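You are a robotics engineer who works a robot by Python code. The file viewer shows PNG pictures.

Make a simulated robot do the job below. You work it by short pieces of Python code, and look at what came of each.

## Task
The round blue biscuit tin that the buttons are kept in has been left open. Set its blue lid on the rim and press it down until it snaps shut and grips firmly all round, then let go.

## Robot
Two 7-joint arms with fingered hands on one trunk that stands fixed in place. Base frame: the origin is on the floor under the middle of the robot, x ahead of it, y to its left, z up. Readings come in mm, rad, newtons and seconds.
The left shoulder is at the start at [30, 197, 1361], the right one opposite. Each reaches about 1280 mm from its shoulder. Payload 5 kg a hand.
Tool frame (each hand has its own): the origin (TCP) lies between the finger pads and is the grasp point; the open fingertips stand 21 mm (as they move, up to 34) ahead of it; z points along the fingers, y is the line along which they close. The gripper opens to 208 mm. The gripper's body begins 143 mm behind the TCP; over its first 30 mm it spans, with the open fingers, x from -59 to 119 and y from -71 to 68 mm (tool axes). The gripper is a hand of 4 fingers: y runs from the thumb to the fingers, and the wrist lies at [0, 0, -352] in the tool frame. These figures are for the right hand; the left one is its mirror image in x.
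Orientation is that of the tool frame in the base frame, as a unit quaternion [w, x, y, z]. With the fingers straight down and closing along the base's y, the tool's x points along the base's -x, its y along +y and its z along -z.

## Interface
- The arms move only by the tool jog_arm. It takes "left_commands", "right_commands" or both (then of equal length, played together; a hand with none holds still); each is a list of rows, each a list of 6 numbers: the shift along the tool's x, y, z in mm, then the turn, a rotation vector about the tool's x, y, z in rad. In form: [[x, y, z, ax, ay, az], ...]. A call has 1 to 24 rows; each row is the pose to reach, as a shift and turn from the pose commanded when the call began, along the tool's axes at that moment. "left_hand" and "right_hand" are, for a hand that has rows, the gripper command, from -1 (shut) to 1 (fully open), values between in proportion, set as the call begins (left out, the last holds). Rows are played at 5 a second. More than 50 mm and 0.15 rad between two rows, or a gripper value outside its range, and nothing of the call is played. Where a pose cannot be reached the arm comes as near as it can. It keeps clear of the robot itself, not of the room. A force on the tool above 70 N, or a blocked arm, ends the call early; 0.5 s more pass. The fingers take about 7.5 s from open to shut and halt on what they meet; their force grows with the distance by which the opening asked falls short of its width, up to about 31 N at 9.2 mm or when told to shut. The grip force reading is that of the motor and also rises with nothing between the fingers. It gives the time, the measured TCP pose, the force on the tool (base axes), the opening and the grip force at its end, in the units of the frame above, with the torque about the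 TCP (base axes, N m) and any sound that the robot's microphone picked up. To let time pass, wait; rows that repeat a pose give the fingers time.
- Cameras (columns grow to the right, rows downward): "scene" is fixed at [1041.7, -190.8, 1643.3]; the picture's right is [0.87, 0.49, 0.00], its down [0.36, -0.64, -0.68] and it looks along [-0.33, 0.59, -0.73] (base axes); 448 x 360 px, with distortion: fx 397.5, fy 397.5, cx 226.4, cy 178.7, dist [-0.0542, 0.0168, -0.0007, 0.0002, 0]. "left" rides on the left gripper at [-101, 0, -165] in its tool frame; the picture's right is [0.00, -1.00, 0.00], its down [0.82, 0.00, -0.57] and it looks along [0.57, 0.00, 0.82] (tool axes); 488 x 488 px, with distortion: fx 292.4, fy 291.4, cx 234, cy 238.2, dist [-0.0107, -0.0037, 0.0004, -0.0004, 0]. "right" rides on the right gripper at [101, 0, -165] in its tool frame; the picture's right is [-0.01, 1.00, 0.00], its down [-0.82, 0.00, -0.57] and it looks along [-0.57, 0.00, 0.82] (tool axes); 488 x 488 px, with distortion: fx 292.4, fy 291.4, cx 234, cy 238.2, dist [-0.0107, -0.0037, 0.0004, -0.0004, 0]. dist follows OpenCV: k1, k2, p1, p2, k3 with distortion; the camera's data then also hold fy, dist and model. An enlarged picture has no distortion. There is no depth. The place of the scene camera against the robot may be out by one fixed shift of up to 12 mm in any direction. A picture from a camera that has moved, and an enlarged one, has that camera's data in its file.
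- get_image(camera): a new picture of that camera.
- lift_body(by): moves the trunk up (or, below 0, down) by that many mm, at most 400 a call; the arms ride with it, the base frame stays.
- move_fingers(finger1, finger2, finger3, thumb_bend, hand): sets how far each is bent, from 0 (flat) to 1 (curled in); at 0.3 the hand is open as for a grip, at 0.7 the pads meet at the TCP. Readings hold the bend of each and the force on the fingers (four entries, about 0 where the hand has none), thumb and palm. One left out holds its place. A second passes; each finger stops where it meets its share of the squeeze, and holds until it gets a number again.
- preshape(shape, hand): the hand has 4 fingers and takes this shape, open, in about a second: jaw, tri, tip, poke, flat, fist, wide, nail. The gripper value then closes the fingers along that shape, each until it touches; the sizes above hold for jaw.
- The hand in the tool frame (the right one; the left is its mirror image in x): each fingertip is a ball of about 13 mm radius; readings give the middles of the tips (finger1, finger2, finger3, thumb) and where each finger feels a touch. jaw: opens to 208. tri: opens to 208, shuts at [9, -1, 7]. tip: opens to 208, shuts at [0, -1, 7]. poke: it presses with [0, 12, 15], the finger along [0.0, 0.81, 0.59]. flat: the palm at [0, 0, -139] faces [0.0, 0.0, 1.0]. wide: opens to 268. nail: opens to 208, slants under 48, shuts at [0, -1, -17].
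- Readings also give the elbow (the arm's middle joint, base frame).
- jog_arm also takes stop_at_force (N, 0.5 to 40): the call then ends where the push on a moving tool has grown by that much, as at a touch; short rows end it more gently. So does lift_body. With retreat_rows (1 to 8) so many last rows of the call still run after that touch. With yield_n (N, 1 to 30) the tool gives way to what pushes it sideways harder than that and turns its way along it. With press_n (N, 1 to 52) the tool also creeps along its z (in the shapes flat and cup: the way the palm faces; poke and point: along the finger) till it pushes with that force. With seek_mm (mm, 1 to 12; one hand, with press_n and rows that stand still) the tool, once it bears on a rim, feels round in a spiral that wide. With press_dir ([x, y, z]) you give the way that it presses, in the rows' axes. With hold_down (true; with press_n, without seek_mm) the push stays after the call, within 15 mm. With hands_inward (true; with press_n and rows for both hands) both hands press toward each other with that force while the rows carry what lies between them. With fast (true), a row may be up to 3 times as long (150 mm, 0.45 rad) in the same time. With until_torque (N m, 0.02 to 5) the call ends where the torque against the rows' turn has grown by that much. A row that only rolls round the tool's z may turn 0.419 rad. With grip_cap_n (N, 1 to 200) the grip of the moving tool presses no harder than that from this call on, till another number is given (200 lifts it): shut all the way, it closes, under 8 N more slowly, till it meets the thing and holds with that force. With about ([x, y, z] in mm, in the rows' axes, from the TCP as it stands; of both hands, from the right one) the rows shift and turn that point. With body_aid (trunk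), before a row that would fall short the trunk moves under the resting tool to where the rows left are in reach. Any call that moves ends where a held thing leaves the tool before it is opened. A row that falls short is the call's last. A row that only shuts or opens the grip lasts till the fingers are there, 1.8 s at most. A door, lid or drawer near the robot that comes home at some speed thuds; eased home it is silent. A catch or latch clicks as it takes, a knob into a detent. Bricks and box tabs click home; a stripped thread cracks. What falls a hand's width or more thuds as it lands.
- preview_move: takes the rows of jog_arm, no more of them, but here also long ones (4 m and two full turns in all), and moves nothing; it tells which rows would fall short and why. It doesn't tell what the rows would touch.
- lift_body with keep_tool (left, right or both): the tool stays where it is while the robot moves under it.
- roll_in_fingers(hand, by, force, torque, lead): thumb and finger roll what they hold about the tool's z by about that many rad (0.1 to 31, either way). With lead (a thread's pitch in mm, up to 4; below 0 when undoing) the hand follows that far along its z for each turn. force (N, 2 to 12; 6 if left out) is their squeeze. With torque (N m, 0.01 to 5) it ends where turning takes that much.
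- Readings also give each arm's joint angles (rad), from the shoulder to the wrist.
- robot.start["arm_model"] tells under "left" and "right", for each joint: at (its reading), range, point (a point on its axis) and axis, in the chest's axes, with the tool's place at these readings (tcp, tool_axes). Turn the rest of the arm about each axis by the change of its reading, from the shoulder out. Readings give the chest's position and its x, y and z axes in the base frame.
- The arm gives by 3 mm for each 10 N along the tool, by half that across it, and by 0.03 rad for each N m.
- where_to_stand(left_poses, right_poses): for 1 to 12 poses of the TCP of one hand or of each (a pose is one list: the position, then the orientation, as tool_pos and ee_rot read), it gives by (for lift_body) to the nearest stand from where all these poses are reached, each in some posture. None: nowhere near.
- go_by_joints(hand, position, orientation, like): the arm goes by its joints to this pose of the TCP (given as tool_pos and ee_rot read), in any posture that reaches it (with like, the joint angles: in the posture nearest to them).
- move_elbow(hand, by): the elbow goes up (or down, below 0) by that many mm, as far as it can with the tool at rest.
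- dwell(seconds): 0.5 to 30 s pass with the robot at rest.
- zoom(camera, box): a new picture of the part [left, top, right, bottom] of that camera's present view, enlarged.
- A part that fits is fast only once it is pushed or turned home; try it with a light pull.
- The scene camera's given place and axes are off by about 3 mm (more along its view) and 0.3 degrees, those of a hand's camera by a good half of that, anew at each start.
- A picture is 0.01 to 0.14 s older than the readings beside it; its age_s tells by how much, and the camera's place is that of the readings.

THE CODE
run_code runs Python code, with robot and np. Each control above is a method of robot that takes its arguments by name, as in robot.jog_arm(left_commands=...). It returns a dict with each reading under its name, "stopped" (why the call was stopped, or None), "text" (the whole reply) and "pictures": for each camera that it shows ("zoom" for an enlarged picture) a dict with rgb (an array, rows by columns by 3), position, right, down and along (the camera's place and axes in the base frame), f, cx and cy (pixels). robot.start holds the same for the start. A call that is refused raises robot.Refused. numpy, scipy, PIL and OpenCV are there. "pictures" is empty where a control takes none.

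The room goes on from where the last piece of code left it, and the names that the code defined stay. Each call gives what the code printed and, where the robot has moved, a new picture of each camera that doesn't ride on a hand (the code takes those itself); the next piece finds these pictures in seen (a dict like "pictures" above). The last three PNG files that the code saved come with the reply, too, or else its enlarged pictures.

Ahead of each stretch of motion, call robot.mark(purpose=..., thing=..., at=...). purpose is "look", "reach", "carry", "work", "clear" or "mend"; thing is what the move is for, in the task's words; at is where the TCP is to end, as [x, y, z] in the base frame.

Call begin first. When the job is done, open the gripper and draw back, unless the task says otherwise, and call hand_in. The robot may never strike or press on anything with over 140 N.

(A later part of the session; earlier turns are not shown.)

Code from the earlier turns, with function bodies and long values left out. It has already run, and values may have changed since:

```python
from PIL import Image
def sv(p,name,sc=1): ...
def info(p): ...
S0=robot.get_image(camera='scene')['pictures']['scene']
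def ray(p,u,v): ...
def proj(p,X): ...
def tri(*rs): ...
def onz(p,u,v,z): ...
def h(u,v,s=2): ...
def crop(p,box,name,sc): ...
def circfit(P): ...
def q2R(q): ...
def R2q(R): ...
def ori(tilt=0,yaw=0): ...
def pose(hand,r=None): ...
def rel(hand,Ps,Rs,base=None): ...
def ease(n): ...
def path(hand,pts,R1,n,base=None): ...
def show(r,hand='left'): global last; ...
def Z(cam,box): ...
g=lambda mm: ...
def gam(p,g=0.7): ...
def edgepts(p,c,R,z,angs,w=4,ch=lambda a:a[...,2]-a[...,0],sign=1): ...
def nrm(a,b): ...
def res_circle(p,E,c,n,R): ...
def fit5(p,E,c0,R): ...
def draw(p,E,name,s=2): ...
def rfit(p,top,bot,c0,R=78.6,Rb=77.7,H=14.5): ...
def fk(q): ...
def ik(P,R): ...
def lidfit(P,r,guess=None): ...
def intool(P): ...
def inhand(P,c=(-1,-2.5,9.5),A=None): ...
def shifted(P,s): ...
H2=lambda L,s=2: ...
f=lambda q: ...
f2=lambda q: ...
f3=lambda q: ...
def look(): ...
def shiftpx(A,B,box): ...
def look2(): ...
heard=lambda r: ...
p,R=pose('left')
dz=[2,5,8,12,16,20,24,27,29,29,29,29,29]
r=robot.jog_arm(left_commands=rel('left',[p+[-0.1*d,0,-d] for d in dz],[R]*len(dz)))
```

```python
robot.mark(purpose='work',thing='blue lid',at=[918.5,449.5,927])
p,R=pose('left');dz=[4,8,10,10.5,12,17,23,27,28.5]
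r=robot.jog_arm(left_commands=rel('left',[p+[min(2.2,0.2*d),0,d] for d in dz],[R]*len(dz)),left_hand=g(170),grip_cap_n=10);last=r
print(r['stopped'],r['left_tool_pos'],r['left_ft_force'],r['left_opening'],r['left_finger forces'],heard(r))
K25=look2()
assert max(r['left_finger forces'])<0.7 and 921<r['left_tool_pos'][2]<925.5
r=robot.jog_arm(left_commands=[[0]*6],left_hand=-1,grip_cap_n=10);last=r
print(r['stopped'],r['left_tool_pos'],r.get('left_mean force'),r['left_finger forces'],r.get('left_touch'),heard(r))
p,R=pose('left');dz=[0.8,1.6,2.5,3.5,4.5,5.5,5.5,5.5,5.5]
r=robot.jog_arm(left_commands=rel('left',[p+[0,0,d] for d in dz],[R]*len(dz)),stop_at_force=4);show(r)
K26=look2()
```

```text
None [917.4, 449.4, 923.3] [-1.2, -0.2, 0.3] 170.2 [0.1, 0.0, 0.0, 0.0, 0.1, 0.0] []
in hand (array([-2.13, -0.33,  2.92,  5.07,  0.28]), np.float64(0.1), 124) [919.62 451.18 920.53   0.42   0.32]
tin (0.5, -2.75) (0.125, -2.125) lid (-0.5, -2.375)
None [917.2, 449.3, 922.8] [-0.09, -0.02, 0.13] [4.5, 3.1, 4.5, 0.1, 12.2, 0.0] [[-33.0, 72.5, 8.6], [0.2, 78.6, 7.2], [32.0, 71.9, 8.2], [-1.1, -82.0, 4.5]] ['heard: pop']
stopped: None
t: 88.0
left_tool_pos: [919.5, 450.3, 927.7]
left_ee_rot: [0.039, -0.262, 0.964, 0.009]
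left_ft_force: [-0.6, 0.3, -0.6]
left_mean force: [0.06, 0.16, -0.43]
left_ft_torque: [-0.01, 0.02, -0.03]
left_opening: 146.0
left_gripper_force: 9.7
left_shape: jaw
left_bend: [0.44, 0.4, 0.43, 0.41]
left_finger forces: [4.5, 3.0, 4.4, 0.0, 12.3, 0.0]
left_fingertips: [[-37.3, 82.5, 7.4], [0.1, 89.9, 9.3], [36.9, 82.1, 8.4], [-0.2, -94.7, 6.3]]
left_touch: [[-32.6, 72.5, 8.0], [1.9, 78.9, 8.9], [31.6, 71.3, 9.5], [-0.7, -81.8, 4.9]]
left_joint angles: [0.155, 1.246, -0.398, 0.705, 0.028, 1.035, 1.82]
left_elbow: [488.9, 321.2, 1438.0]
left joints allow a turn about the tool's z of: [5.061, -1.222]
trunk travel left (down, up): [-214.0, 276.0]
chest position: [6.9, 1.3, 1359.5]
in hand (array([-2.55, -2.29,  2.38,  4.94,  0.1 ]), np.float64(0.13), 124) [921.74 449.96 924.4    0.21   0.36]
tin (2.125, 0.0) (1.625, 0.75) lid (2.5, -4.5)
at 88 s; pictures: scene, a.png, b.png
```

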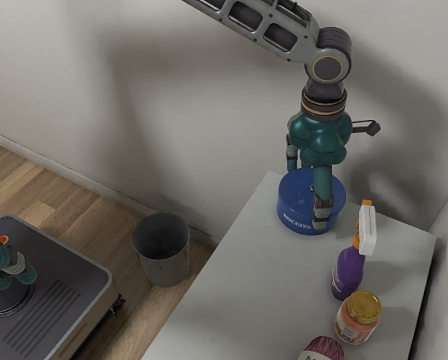

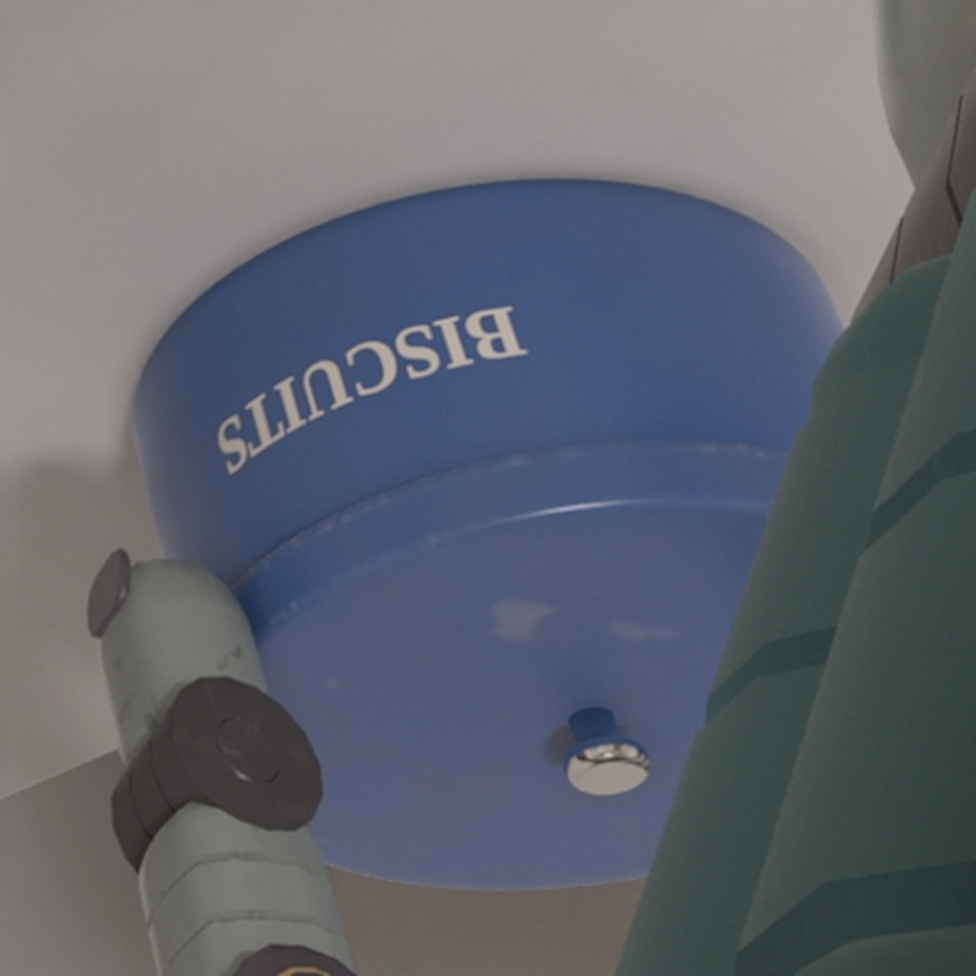

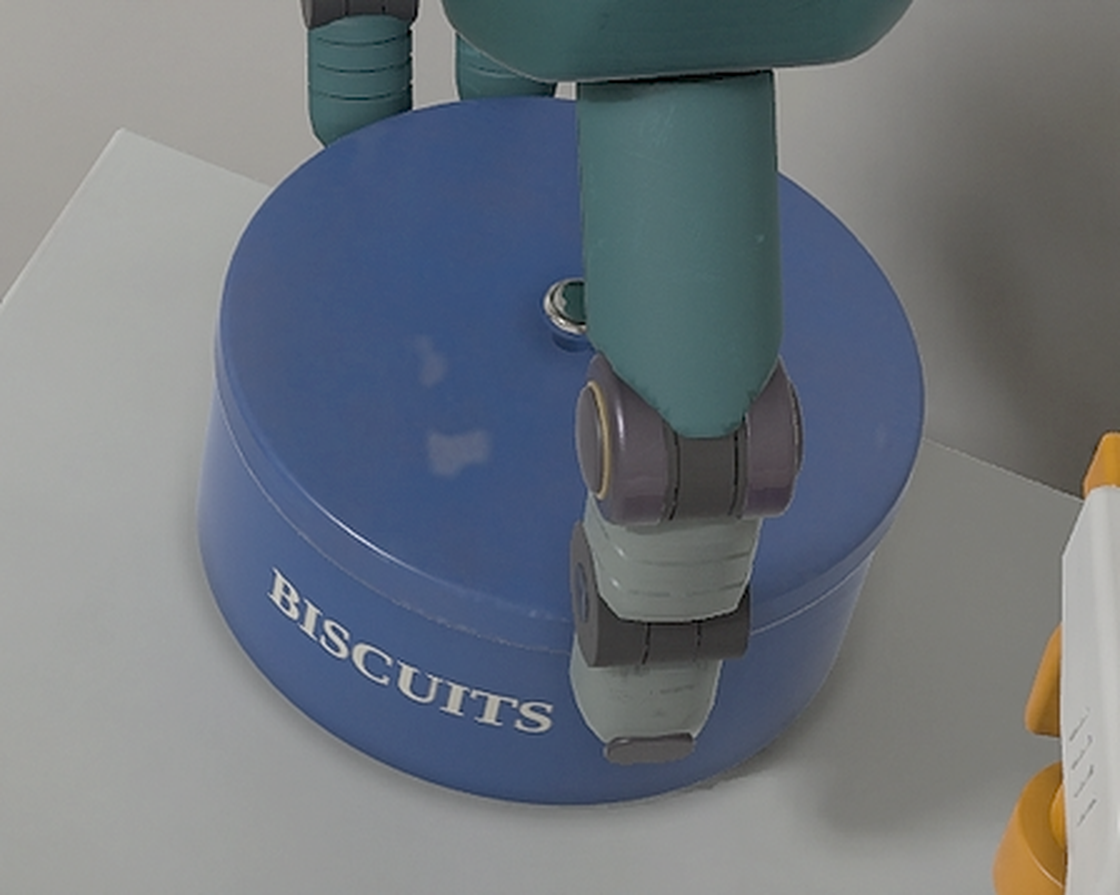

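```python
def cycle():
    global last
    robot.mark(purpose='mend',thing='blue lid',at=[919,450,924])
    p,R=pose('left');up=953-p[2];dz=[up*.12,up*.42,up*.75,up*.95,up,up-4,up-11,up-16]
    r=robot.jog_arm(left_commands=rel('left',[p+[0,0,d] for d in dz],[R]*len(dz)),grip_cap_n=31);last=r
    print('clear',r['stopped'],r['left_tool_pos'],r['left_ft_force'],r['left_finger forces'],heard(r))
    assert r['stopped'] is None
    p,R=pose('left');dz=[3,6,8.5,11,13,14.5,16,17.5,19,20.5,22]
    r=robot.jog_arm(left_commands=rel('left',[p+[0,0,-d] for d in dz],[R]*len(dz)),stop_at_force=3);last=r
    print('touch',r['left_tool_pos'],r['left_ft_force'],r['left_ft_torque'],heard(r))
    look2()
    assert r['left_tool_pos'][2]<927
    robot.mark(purpose='work',thing='blue lid',at=[919,450,921])
    p,R=pose('left');dz=[1.5,3,5,7,9,11,13,15,17,18,18,18,18,18,18]
    r=robot.jog_arm(left_commands=rel('left',[p+[-0.12*d,0,-d] for d in dz],[R]*len(dz)));last=r
    print('press',r['stopped'],r['left_tool_pos'],r['left_mean force'],r['left_ft_torque'],heard(r))
    look2()
    assert r['left_tool_pos'][2]>918.5
    robot.mark(purpose='work',thing='blue lid',at=[919,450,927])
    p,R=pose('left');dz=[3,8,12.5,16,18,19.5,21,22.5,24,24,24,24]
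    r=robot.jog_arm(left_commands=rel('left',[p+[0.12*min(d,18),0,d] for d in dz],[R]*len(dz)));last=r
    print('pull',r['stopped'],r['left_tool_pos'],r['left_mean force'],r['left_ft_torque'],heard(r))
    return look2()
K27=cycle()
```

```text
clear None [917.8, 450.4, 937.5] [0.8, 0.0, -1.0] [10.7, 9.8, 10.3, 0.1, 31.2, 0.1] []
touch [918.7, 450.7, 924.2] [-0.2, -0.1, 1.3] [0.04, 0.01, 0.03] []
in hand (array([-2.61, -2.15,  2.46,  5.02,  0.08]), np.float64(0.1), 124) [922.47 450.9  920.79   0.25   0.28]
tin (2.25, -0.375) (1.625, 0.25) lid (1.25, -1.375)
press None [919.0, 450.1, 920.5] [-1.06, 0.3, 29.3] [0.04, 0.1, -0.01] ['heard: snap']
in hand (array([-2.76, -2.31,  1.57,  5.74,  0.19]), np.float64(0.08), 89) [921.4  449.79 919.05   0.41   0.39]
tin (2.25, -0.25) (1.625, 0.375) lid (0.875, 0.0)
pull None [917.8, 450.0, 929.5] [-0.08, 0.05, -0.77] [0.04, -0.01, 0.0] ['heard: pop']
in hand (array([-2.49, -2.31,  1.71,  4.57,  0.55]), np.float64(0.17), 124) [920.91 448.96 927.04   0.24  -0.12]
tin (1.75, 0.75) (1.125, 1.375) lid (1.875, -7.125)
at 98 s; pictures: scene, a.png, b.png
```

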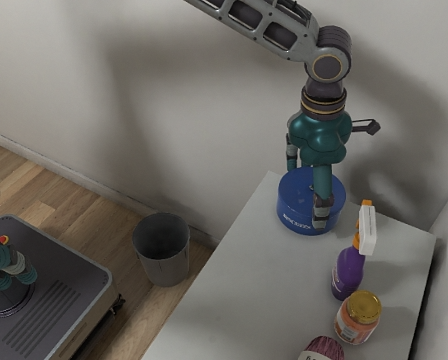

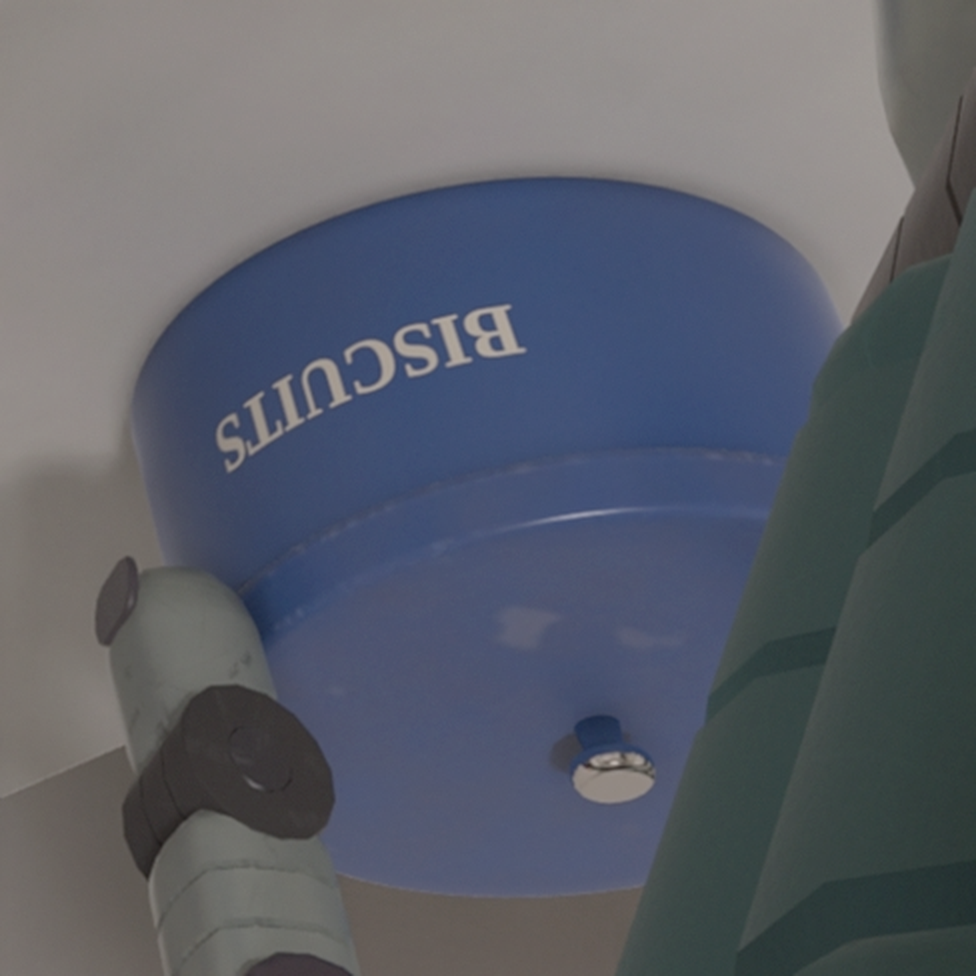

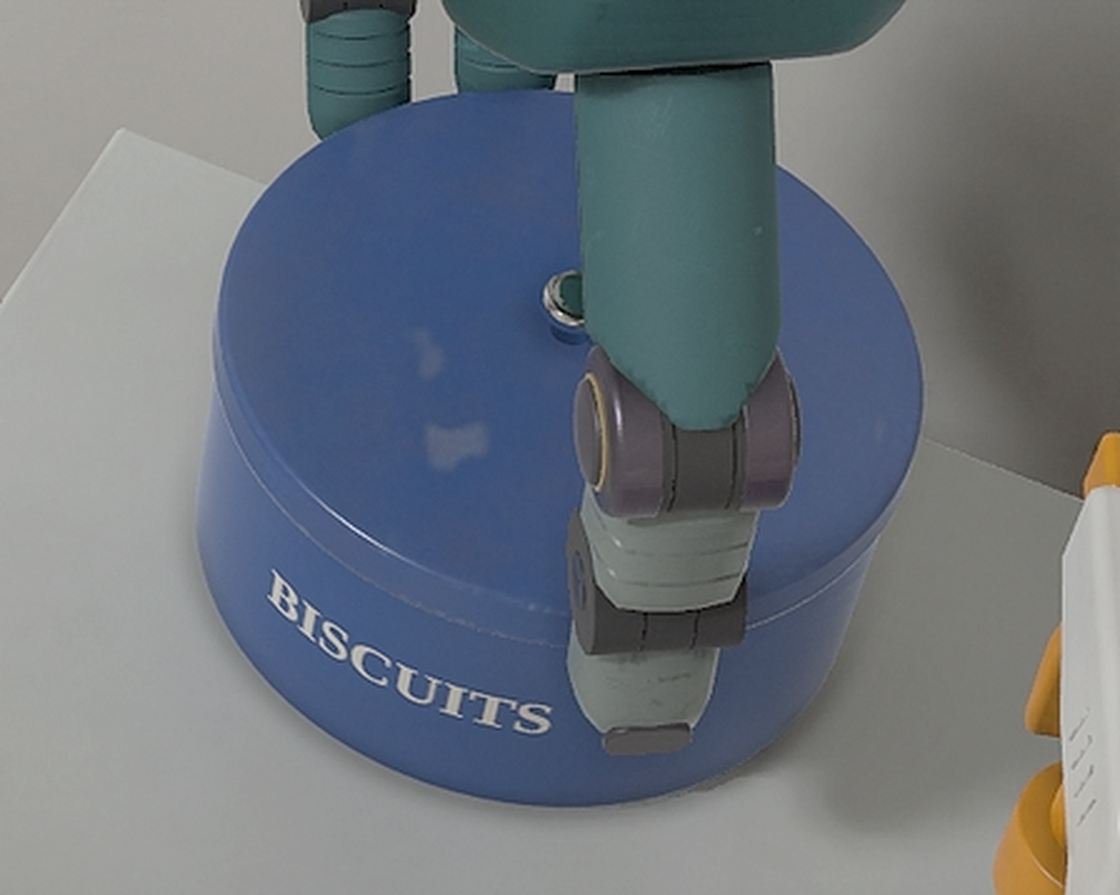

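```python
robot.mark(purpose='mend',thing='blue lid',at=[919,450,924])
p,R=pose('left');up=958-p[2];dz=[up*.12,up*.42,up*.75,up*.95,up,up-5,up-14,up-21]
r=robot.jog_arm(left_commands=rel('left',[p+[0,0,d] for d in dz],[R]*len(dz)));last=r
assert r['stopped'] is None
p,R=pose('left');dz=[3,6,8.5,11,13,14.5,16,17.5,19,20.5,22]
r=robot.jog_arm(left_commands=rel('left',[p+[0,0,-d] for d in dz],[R]*len(dz)),stop_at_force=3);last=r
print('touch',r['left_tool_pos'],r['left_ft_force'],heard(r))
assert r['left_tool_pos'][2]<927
def vz(dz,k=0.12,**kw):
    global last
    p,R=pose('left')
    r=robot.jog_arm(left_commands=rel('left',[p+[k*d,0,d] for d in dz],[R]*len(dz)),**kw);last=r
    print(round(dz[-1],2),r['stopped'],r['left_tool_pos'],r['left_ft_force'],r.get('left_mean force'),r['left_ft_torque'],heard(r));return r
robot.mark(purpose='work',thing='blue lid',at=[919,450,921])
tot=0
for st in (3.5,4,5):
    r=vz([-st/2,-st]);tot+=st
    if heard(r): break
rem=18-tot;r=vz([-rem*.3,-rem*.7,-rem,-rem])
r=vz([3,8,12,14.5,15,15,15,15])
for i in range(10):
    F=r['left_mean force'][2]
    if heard(r) or F<-1.6: break
    st=max(0.35,(F-0.3)*0.5)
    r=vz([st]*5,k=0)
K28=look2()
```

```text
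touch [918.9, 451.8, 933.7] [0.3, 0.2, 1.0] []
Traceback (most recent call last):
  File "code43", line 9, in <module>
    assert r['left_tool_pos'][2]<927
           ^^^^^^^^^^^^^^^^^^^^^^^^^
AssertionError
at 101 s; pictures: scene
```

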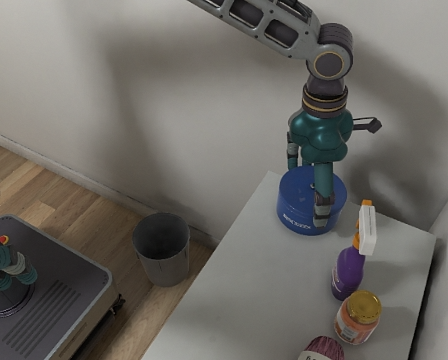

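```python
print(last['left_ft_torque'],last['left_ee_rot'])
K28=look2();Lz=Z('left',[170,40,300,170]);sv(gam(Lz),'c.png',2)
```

```text
[-0.08, 0.0, 0.0] [0.04, -0.262, 0.964, 0.008]
in hand (array([-2.47, -2.29,  1.52,  4.68,  0.6 ]), np.float64(0.14), 119) [921.71 450.63 931.5    0.36  -0.04]
tin (1.75, 0.875) (1.125, 1.625) lid (5.5, -13.125)
at 101 s; pictures: a.png, b.png, c.png
```

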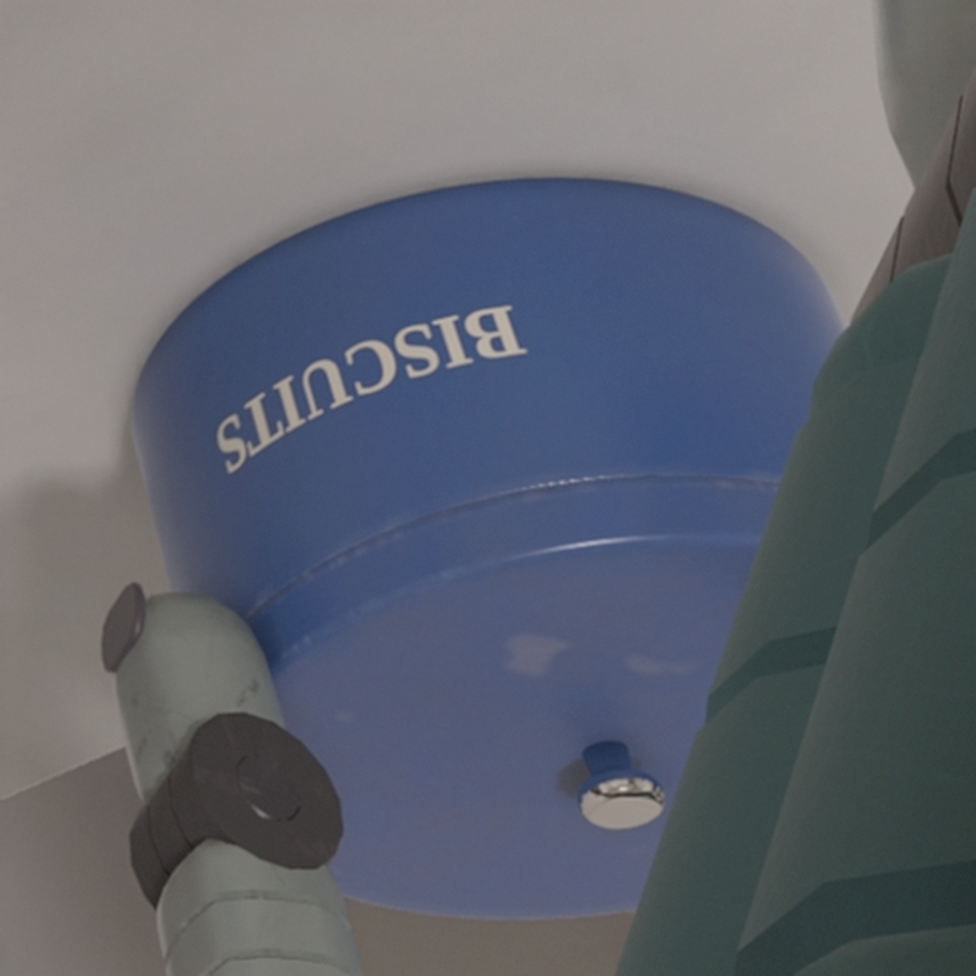

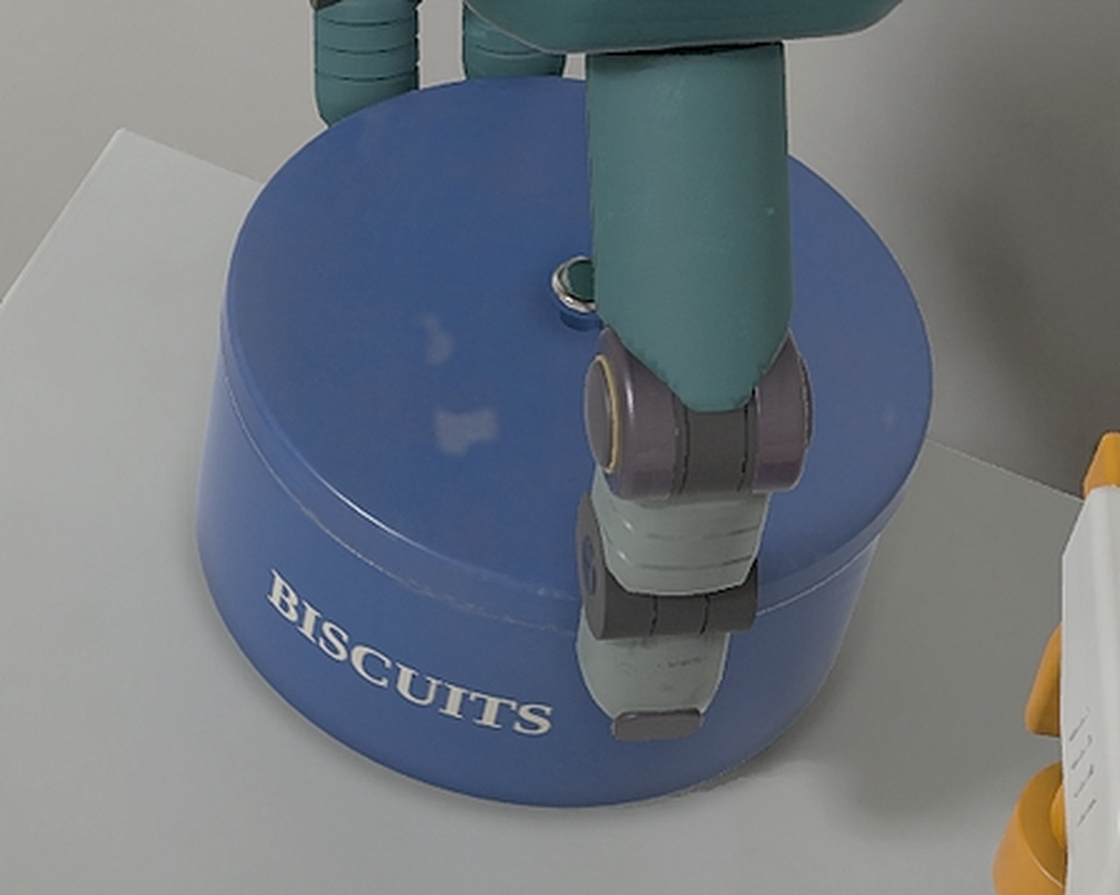

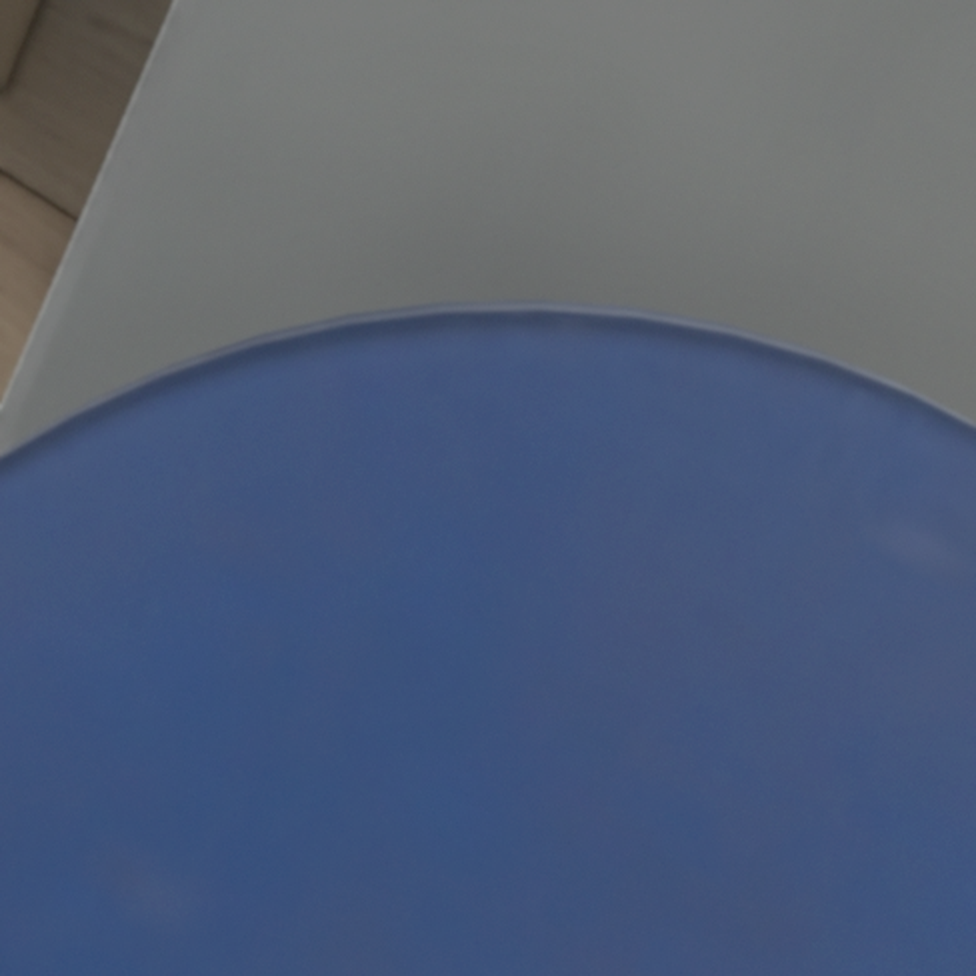

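```python
robot.mark(purpose='mend',thing='blue lid',at=[918,450,924])
p,R=pose('left');dz=[-2,-1.5,0.5,3,5.5,7.5,9,10.5,12,13.5,15,16.5]
r=robot.jog_arm(left_commands=rel('left',[p+np.array([-.7,-1.9,0])*(0.4 if i==0 else 1)+[0,0,-d] for i,d in enumerate(dz)],[R]*len(dz)),stop_at_force=3);last=r
print('touch',r['stopped'],r['left_tool_pos'],r['left_ft_force'],heard(r))
assert r['left_tool_pos'][2]<927
def vz(dz,k=0.12,**kw):
    global last
    p,R=pose('left')
    r=robot.jog_arm(left_commands=rel('left',[p+[k*d,0,d] for d in dz],[R]*len(dz)),**kw);last=r
    print(round(dz[-1],2),r['stopped'],r['left_tool_pos'],r['left_ft_force'],r.get('left_mean force'),r['left_ft_torque'],heard(r));return r
robot.mark(purpose='work',thing='blue lid',at=[918,450,921])
tot=0
for st in (3.5,4,5):
    r=vz([-st/2,-st]);tot+=st
    if heard(r): break
rem=18-tot;r=vz([-rem*.3,-rem*.7,-rem,-rem])
assert r['left_tool_pos'][2]>918.5
r=vz([3,8,12,14.5,15,15,15,15])
for i in range(8):
    F=r['left_mean force'][2]
    if heard(r) or F<-1.6: break
    st=max(0.35,(F-0.3)*0.5)
    r=vz([st]*5,k=0)
K29=look2()
```

```text
touch stopped in row 10 (left hand): the force on the tool changed by as much as was asked; the commanded pose now lies on the row's line, as far along as the tool got [918.0, 448.9, 923.1] [0.9, 0.1, 0.2] []
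-3.5 None [918.0, 448.9, 922.6] [-0.3, 0.0, 5.8] None [0.02, 0.04, 0.03] []
-4 None [917.6, 446.8, 922.2] [1.1, 1.0, 10.1] None [0.09, 0.06, 0.02] ['heard: snap']
-10.5 None [917.5, 447.8, 921.5] [0.4, 0.8, 26.2] None [0.07, 0.1, 0.04] []
15 None [917.5, 447.8, 922.1] [0.7, -0.1, 3.1] [1.05, -0.02, 2.99] [0.04, 0.02, -0.02] []
1.35 None [917.0, 448.0, 922.2] [0.9, -0.2, 0.8] [0.65, -0.58, 0.99] [0.05, 0.02, -0.01] []
0.35 None [917.0, 448.0, 922.2] [0.8, 0.2, 0.8] [0.34, -0.11, 0.66] [0.0, 0.02, 0.01] []
0.35 None [917.0, 448.0, 922.2] [-0.7, 1.3, 0.8] [0.09, 0.97, 0.83] [0.04, -0.02, 0.01] []
0.35 None [916.7, 448.3, 922.4] [-0.1, -0.7, -2.4] [0.0, -0.07, -1.77] [0.01, -0.03, 0.01] []
in hand (array([-2.63, -2.37,  2.44,  5.08,  0.2 ]), np.float64(0.09), 124) [920.14 446.83 920.98   0.44   0.24]
tin (-0.625, 1.375) (-1.25, 2.125) lid (-2.125, 1.5)
at 112 s; pictures: scene, a.png, b.png
```

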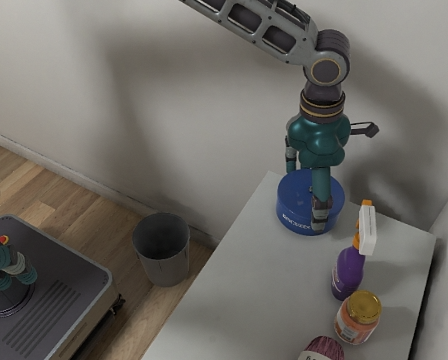

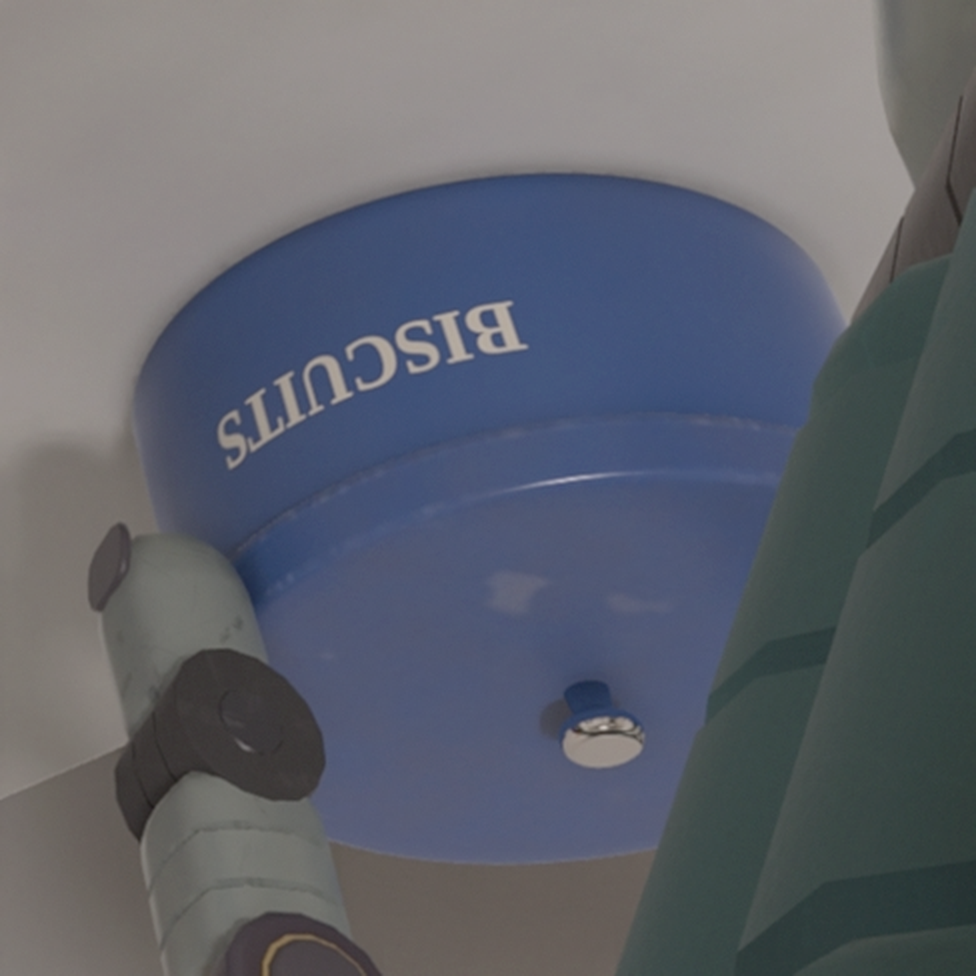

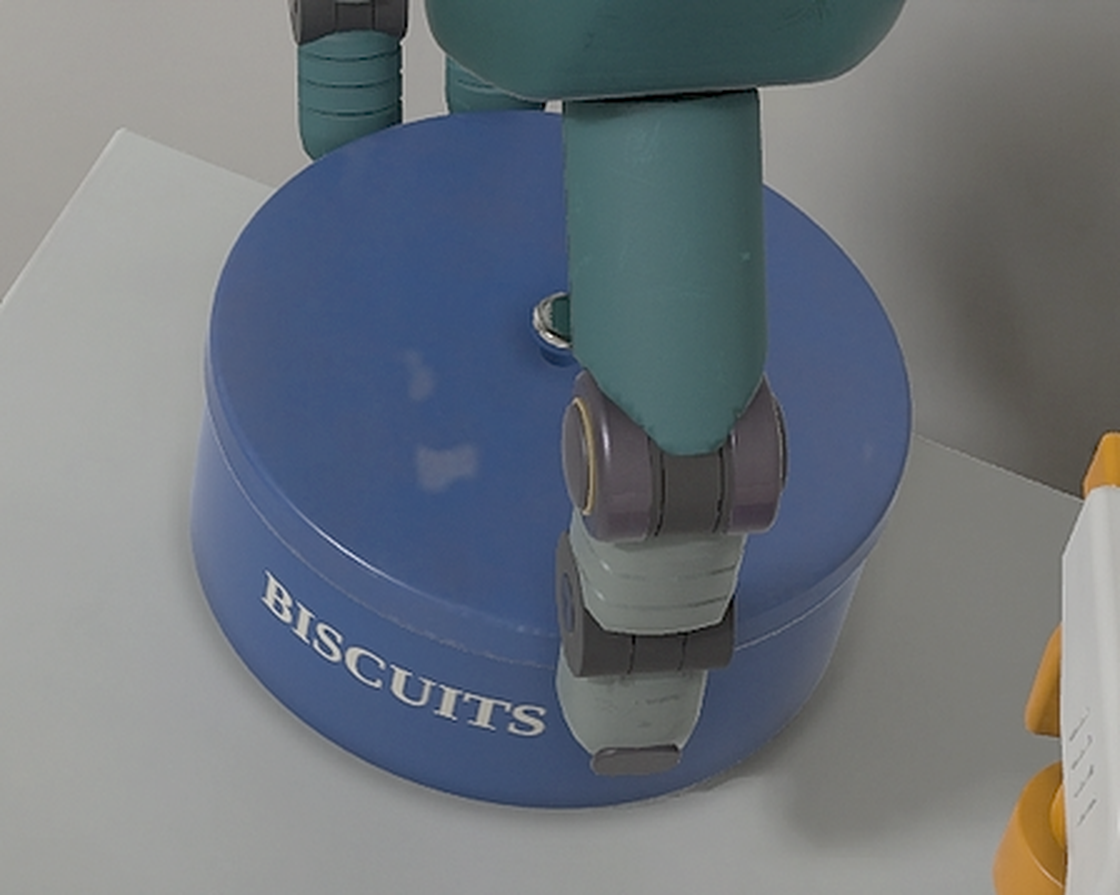

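```python
robot.mark(purpose='clear',thing='blue lid',at=[800,400,1070])
r=vz([-2,-4.5,-5.5])
p,R=pose('left');dz=[0,0,1,2,4,6,8,11]
r=robot.jog_arm(left_commands=rel('left',[p+[0,0,d] for d in dz],[R]*len(dz)),left_hand=1);last=r
print(r['stopped'],r['left_tool_pos'],r['left_ft_force'],r['left_opening'],r['left_finger forces'],heard(r))
assert r['left_opening']>175 and max(r['left_finger forces'])<0.7
K30=look2()
r=robot.jog_arm(left_commands=path('left',[[913,446,975],[875,430,1035],[800,400,1070]],ori(4,20),10));show(r)
S31=Z('scene',[268,158,354,244]);R31=Z('right',[306,333,390,417]);S31f=robot.get_image(camera='scene')['pictures']['scene']
print('vs snapped state: tin',shiftpx(K29[1],S31,(380,665,555,745)),shiftpx(K29[1],S31,(255,565,370,685)),'lid',shiftpx(K29[1],S31,(385,340,495,505)))
sv(gam(R31),'a.png',2);sv(gam(S31),'b.png',2.5)
Image.fromarray(np.hstack([np.asarray(S0['rgb'])[140:,200:],np.asarray(S31f['rgb'])[140:,200:]]).astype(np.uint8)).resize((1488,660),Image.LANCZOS).save('c.png')
```

```text
-5.5 None [916.9, 448.4, 922.1] [-1.0, -1.1, 7.1] None [0.07, 0.05, 0.0] []
None [916.2, 448.1, 929.3] [0.3, -0.1, -0.5] 207.7 [0.0, 0.0, 0.0, 0.0, 0.0, 0.1] []
in hand (array([-2.9 , -3.12,  8.7 ,  5.03,  0.2 ]), np.float64(0.09), 124) [920.53 449.74 920.85   4.82   6.69]
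tin (-0.375, 2.25) (-1.0, 3.0) lid (-1.75, 2.375)
stopped: None
t: 120.2
left_tool_pos: [802.2, 401.4, 1068.9]
left_ee_rot: [0.034, -0.174, 0.984, 0.008]
left_ft_force: [0.1, 0.0, 0.9]
left_ft_torque: [-0.02, 0.02, 0.0]
left_opening: 207.7
left_gripper_force: 0.0
left_shape: jaw
left_bend: [0.3, 0.3, 0.3, 0.3]
left_finger forces: [0.0, 0.0, 0.0, 0.0, 0.1, 0.0]
left_fingertips: [[-36.9, 117.1, 7.4], [0.1, 116.8, 8.1], [37.0, 117.7, 7.8], [0.0, -119.8, 5.6]]
left_joint angles: [-0.052, 0.794, -0.44, 1.365, -0.051, 0.869, 1.698]
left_elbow: [401.6, 301.2, 1649.6]
left joints allow a turn about the tool's z of: [5.236, -1.92]
trunk travel left (down, up): [-213.0, 277.0]
chest position: [6.9, 0.8, 1360.9]
vs snapped state: tin (0.25, 1.0) (0.125, 0.875) lid (0.0, 0.75)
at 120 s; pictures: scene, a.png, b.png, c.png
```

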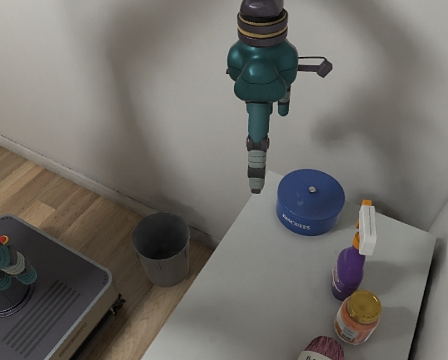

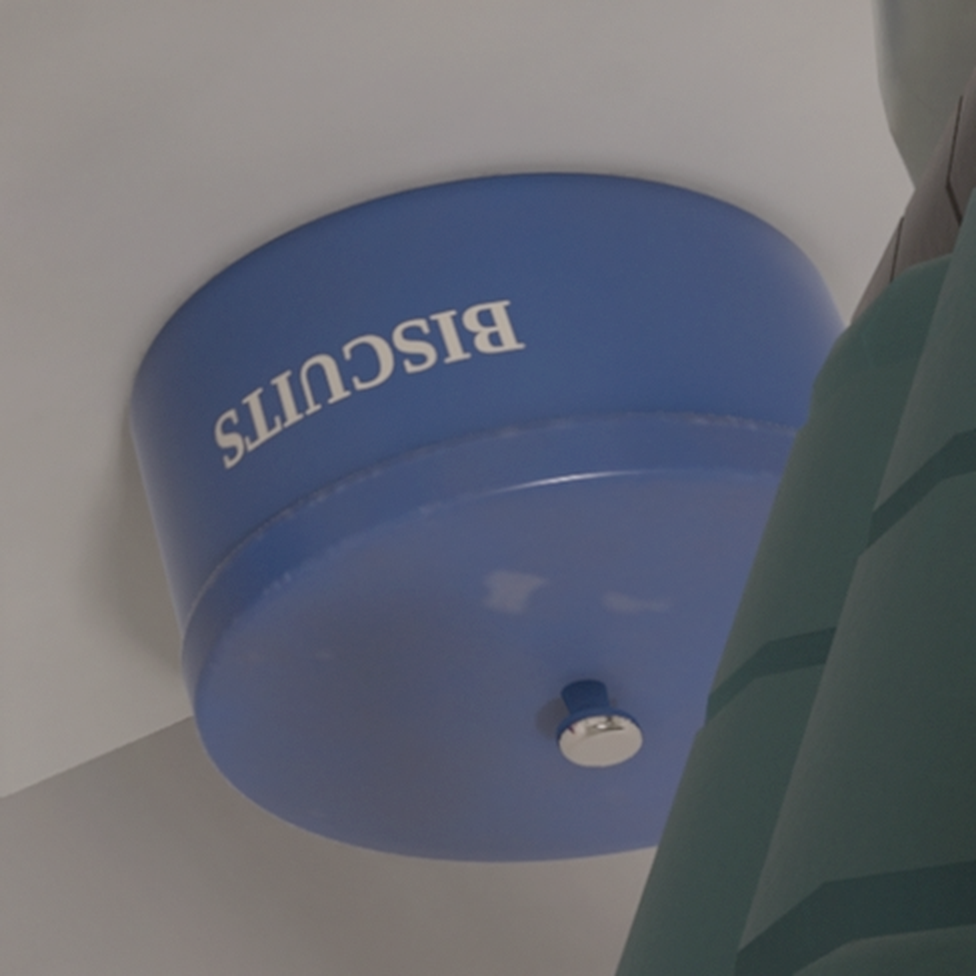

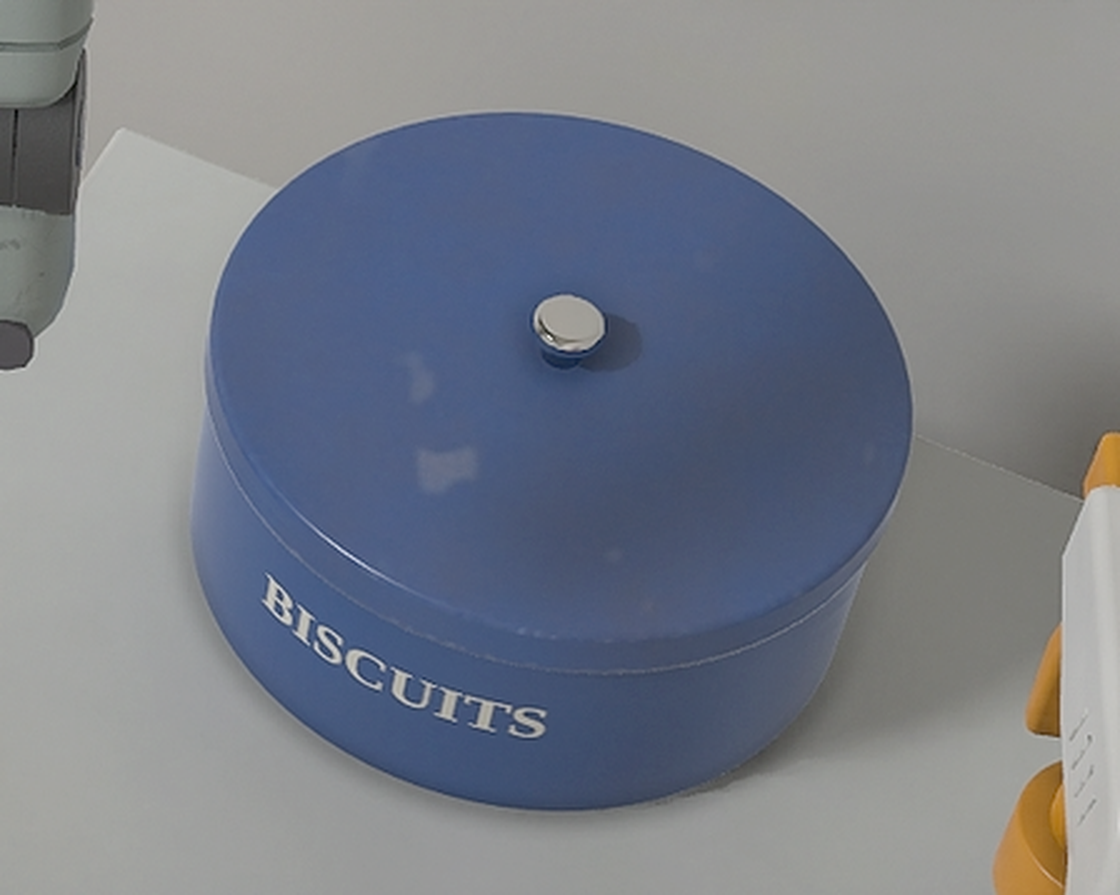

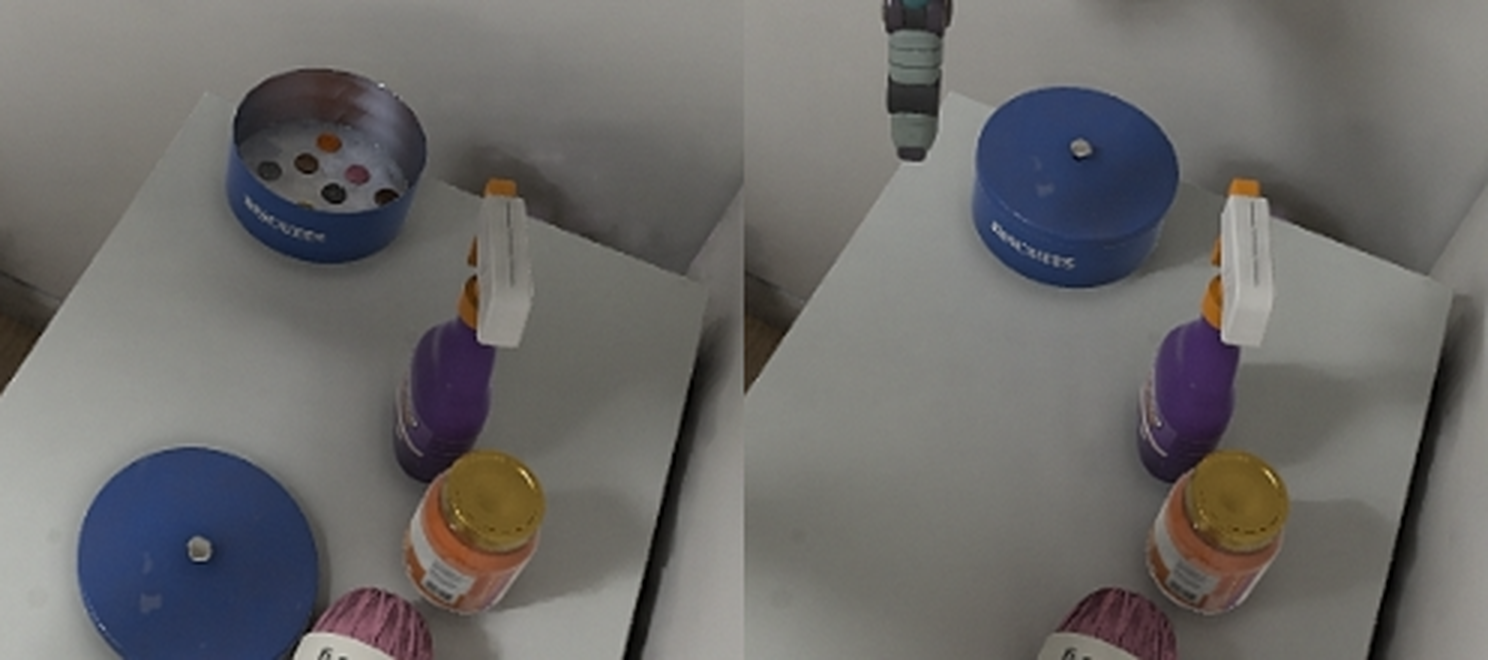

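Request:
hand_in()

```text
Handed in.
```

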